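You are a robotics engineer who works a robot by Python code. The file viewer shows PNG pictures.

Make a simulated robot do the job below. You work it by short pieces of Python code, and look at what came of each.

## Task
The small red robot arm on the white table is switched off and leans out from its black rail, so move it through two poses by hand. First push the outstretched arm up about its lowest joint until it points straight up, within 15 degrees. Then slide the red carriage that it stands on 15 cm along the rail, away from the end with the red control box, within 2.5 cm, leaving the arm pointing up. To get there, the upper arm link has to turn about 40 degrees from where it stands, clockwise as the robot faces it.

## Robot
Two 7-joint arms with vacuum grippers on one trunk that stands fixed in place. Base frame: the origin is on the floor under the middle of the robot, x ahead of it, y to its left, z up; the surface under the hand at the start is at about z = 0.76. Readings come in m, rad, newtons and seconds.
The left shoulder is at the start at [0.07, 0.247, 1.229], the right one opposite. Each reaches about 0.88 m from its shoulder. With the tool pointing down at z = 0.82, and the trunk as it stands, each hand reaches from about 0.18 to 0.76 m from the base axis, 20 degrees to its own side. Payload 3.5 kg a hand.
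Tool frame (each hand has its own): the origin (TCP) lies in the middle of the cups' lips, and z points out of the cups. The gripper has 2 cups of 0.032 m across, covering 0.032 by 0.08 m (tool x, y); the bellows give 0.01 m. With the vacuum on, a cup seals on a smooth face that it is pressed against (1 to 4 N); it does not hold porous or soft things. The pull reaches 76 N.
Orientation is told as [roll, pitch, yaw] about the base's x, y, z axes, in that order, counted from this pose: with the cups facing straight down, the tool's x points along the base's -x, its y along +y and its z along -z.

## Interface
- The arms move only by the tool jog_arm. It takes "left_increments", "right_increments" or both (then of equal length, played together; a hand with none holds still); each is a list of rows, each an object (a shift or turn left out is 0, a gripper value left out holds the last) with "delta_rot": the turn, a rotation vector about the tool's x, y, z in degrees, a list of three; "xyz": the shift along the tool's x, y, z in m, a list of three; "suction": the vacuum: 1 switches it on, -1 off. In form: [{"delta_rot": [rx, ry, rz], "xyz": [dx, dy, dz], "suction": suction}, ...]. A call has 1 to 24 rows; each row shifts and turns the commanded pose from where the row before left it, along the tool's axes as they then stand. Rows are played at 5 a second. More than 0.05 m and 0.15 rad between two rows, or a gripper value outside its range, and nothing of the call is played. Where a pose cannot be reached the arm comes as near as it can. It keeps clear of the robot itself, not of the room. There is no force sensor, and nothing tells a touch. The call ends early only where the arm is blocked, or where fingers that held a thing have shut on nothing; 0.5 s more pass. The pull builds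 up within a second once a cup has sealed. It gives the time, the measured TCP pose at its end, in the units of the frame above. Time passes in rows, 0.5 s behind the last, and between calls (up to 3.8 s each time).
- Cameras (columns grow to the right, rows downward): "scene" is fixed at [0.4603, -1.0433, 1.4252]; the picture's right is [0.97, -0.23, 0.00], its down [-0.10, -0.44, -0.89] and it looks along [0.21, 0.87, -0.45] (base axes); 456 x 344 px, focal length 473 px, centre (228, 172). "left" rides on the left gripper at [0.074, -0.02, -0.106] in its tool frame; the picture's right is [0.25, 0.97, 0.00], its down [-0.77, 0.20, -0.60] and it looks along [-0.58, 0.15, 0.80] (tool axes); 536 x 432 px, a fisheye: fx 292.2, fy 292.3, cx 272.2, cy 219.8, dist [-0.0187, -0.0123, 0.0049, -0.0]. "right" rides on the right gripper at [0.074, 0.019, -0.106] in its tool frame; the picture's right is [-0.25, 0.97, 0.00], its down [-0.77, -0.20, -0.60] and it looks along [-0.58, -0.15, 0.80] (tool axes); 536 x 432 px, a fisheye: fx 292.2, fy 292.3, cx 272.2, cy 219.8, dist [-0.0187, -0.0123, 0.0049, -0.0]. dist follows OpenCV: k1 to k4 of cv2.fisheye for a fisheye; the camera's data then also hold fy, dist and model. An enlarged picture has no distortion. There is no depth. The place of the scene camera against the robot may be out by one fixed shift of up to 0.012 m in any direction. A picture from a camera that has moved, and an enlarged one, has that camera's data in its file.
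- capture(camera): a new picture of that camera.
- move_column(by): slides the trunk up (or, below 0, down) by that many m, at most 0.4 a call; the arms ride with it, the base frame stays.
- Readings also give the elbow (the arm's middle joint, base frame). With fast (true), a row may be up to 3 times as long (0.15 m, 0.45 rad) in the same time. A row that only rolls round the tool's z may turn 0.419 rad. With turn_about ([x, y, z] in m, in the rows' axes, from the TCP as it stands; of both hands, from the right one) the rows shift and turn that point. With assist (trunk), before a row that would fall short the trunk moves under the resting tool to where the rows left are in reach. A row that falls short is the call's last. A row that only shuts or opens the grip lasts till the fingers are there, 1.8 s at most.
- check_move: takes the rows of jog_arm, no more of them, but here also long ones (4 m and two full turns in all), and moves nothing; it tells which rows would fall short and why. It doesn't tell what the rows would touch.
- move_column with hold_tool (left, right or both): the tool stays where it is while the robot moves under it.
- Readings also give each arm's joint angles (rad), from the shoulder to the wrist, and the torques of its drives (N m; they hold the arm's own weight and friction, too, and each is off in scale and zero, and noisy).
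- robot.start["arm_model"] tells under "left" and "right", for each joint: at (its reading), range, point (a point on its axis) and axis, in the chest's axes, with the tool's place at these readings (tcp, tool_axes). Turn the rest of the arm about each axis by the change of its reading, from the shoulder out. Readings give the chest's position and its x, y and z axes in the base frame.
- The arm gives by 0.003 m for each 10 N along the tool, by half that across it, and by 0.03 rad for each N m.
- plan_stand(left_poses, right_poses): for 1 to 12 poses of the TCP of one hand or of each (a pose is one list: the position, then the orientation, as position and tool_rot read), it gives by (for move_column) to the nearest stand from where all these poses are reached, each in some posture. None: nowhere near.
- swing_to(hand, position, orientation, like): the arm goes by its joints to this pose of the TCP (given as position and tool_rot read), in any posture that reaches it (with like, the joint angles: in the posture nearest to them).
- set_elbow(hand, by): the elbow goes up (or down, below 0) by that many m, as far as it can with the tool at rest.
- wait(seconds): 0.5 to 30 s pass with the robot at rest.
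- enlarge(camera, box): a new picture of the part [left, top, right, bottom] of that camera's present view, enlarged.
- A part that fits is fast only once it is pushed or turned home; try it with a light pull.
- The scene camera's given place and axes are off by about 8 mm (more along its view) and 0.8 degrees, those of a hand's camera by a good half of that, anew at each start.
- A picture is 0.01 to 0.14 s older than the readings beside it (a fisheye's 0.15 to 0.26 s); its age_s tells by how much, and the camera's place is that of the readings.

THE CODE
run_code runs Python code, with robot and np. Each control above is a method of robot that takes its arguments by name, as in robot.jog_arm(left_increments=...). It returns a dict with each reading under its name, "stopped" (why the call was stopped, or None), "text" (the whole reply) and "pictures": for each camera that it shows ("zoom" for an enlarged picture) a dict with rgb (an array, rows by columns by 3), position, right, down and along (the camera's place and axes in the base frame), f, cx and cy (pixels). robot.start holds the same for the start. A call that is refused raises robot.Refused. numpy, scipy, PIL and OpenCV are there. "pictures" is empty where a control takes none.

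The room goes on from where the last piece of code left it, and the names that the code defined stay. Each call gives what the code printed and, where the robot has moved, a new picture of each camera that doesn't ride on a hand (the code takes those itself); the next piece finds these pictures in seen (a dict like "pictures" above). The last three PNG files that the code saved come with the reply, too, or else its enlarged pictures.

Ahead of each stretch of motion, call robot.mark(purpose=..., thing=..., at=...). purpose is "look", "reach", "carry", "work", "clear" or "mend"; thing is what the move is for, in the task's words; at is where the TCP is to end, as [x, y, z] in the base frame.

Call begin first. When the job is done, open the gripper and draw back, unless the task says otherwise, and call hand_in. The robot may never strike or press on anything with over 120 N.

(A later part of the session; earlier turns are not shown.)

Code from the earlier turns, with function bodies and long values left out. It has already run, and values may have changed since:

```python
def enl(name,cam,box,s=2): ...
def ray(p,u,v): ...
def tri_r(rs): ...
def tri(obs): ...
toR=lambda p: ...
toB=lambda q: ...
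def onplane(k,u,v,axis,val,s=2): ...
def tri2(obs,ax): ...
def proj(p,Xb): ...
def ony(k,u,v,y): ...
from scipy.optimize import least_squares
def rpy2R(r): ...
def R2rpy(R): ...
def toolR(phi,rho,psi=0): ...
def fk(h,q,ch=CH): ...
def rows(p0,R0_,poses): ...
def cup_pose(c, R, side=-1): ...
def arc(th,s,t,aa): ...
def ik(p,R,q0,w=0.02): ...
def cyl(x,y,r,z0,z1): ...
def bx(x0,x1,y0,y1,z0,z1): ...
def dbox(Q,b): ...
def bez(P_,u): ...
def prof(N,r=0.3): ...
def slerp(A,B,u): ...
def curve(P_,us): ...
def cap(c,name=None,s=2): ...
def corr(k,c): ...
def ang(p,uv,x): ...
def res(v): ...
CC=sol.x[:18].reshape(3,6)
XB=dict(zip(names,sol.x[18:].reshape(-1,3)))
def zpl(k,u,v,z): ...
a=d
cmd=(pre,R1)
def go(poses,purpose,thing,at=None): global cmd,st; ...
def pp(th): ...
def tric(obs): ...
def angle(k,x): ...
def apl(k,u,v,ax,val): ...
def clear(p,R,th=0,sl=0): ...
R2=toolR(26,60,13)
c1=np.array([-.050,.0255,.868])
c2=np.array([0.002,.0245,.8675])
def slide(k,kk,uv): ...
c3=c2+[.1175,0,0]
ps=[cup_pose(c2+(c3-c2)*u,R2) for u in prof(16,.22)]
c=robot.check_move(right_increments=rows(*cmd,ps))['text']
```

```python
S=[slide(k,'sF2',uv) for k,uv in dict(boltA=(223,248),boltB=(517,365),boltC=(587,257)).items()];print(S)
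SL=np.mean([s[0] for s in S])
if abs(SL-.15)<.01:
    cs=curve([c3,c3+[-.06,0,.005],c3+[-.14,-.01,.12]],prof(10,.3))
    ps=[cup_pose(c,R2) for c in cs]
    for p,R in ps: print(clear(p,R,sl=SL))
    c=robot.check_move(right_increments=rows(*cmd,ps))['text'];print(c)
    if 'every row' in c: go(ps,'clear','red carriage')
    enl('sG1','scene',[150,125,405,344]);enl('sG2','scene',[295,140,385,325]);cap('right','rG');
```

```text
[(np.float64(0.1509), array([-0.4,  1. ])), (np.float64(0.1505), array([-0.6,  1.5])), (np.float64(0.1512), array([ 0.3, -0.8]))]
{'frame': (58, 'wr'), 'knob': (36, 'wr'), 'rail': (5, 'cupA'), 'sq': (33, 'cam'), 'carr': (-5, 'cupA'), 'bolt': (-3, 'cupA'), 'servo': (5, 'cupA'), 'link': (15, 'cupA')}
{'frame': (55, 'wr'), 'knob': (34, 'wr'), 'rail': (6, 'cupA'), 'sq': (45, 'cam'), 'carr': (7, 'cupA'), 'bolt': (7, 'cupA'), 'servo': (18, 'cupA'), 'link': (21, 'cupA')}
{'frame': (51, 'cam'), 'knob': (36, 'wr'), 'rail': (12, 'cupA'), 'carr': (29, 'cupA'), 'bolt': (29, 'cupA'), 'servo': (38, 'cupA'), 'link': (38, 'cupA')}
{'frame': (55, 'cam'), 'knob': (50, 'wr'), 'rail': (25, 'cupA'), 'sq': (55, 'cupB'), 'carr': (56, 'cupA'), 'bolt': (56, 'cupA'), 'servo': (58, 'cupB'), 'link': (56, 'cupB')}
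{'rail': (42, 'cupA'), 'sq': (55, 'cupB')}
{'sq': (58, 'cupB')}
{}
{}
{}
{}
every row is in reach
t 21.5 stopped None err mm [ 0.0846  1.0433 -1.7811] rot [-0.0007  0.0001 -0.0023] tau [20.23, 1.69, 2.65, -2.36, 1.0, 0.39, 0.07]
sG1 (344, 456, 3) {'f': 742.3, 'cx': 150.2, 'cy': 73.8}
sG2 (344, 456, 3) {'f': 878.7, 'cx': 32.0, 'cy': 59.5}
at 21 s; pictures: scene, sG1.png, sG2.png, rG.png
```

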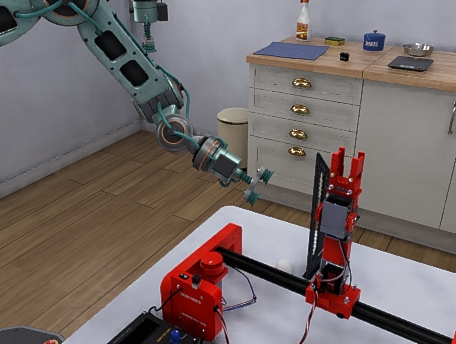

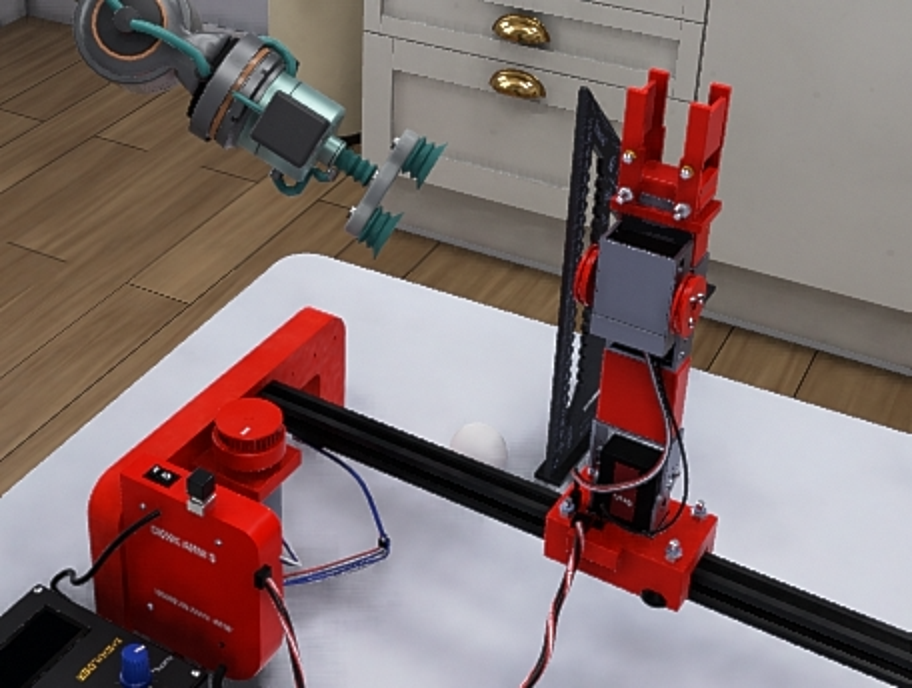

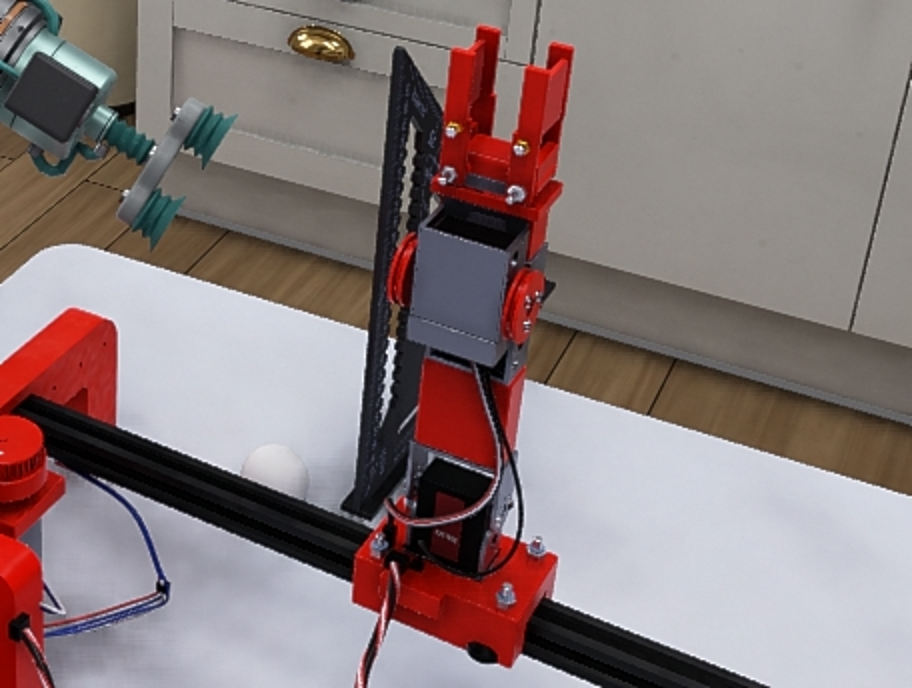

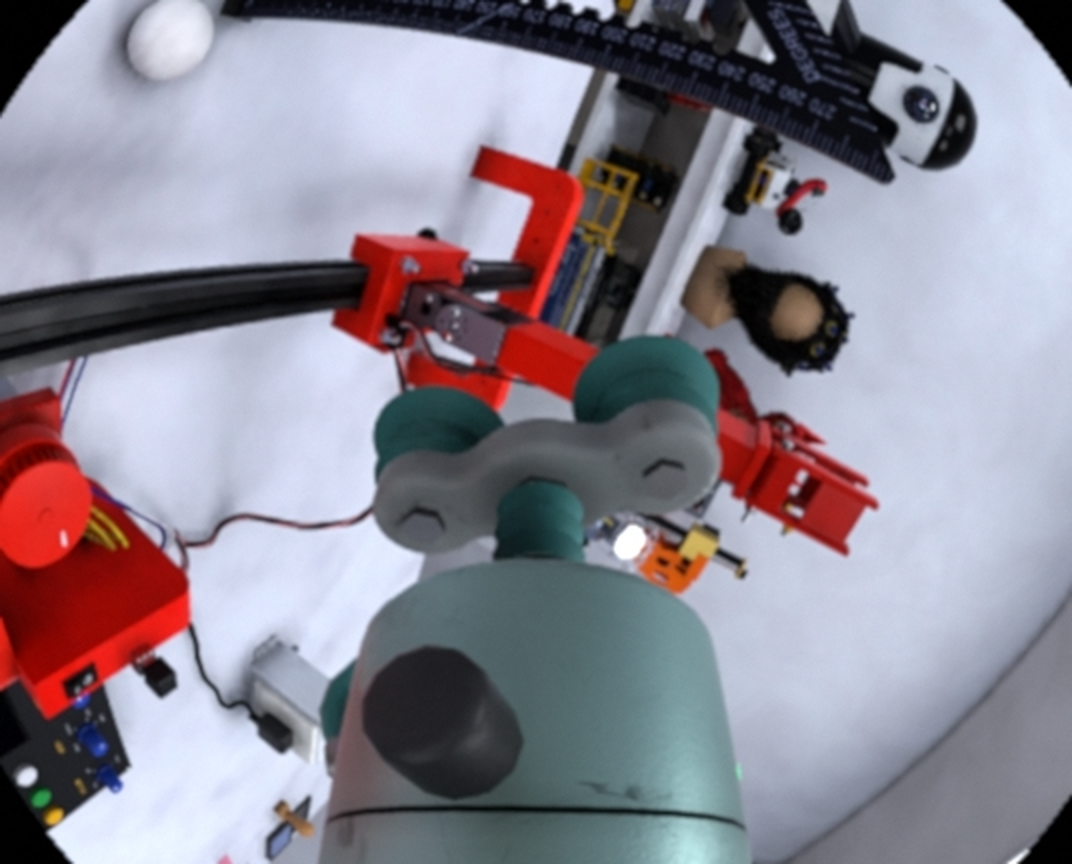

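```python
print([slide(k,'sG2',uv) for k,uv in dict(boltA=(380,538),boltB=(507,588),boltC=(537,541)).items()])
x,e=tric(dict(sG2=(451,131),rG=(783,533)));print('gold',angle('gold_c',x),e)
for k,uv in [('g_tc',(420,229)),('g_ta',(505,251))]: print(k,angle(k,apl('sG2',*uv,0,toR(XB[k])[0]+SL)))
for k in ['sq_top','ball','knob','knobmark']: print(k,2*proj(corr('sG1',CC),XB[k]))
```

```text
[(np.float64(0.1515), array([ 0.9, -2.1])), (np.float64(0.1509), array([ 0.6, -1.5])), (np.float64(0.1515), array([ 0.9, -2.3]))]
gold (np.float64(0.07628818114542213), np.float64(3.1260280480211455), np.float64(150.13006665400283)) [np.float64(0.7), np.float64(0.7)]
g_tc (np.float64(-0.0002791959183525705), np.float64(0.2606283684868649), np.float64(150.86666666666665))
g_ta (np.float64(-1.4203376343389849), np.float64(6.726861039669268), np.float64(150.86666666666665))
sq_top [582.1291  89.2639]
ball [478.8974 451.955 ]
knob [249.2659 417.0358]
knobmark [245.6291 430.5893]
at 21 s; pictures: none, as the robot has not moved
```

Request:
hand_in()

```text
Handed in.
```

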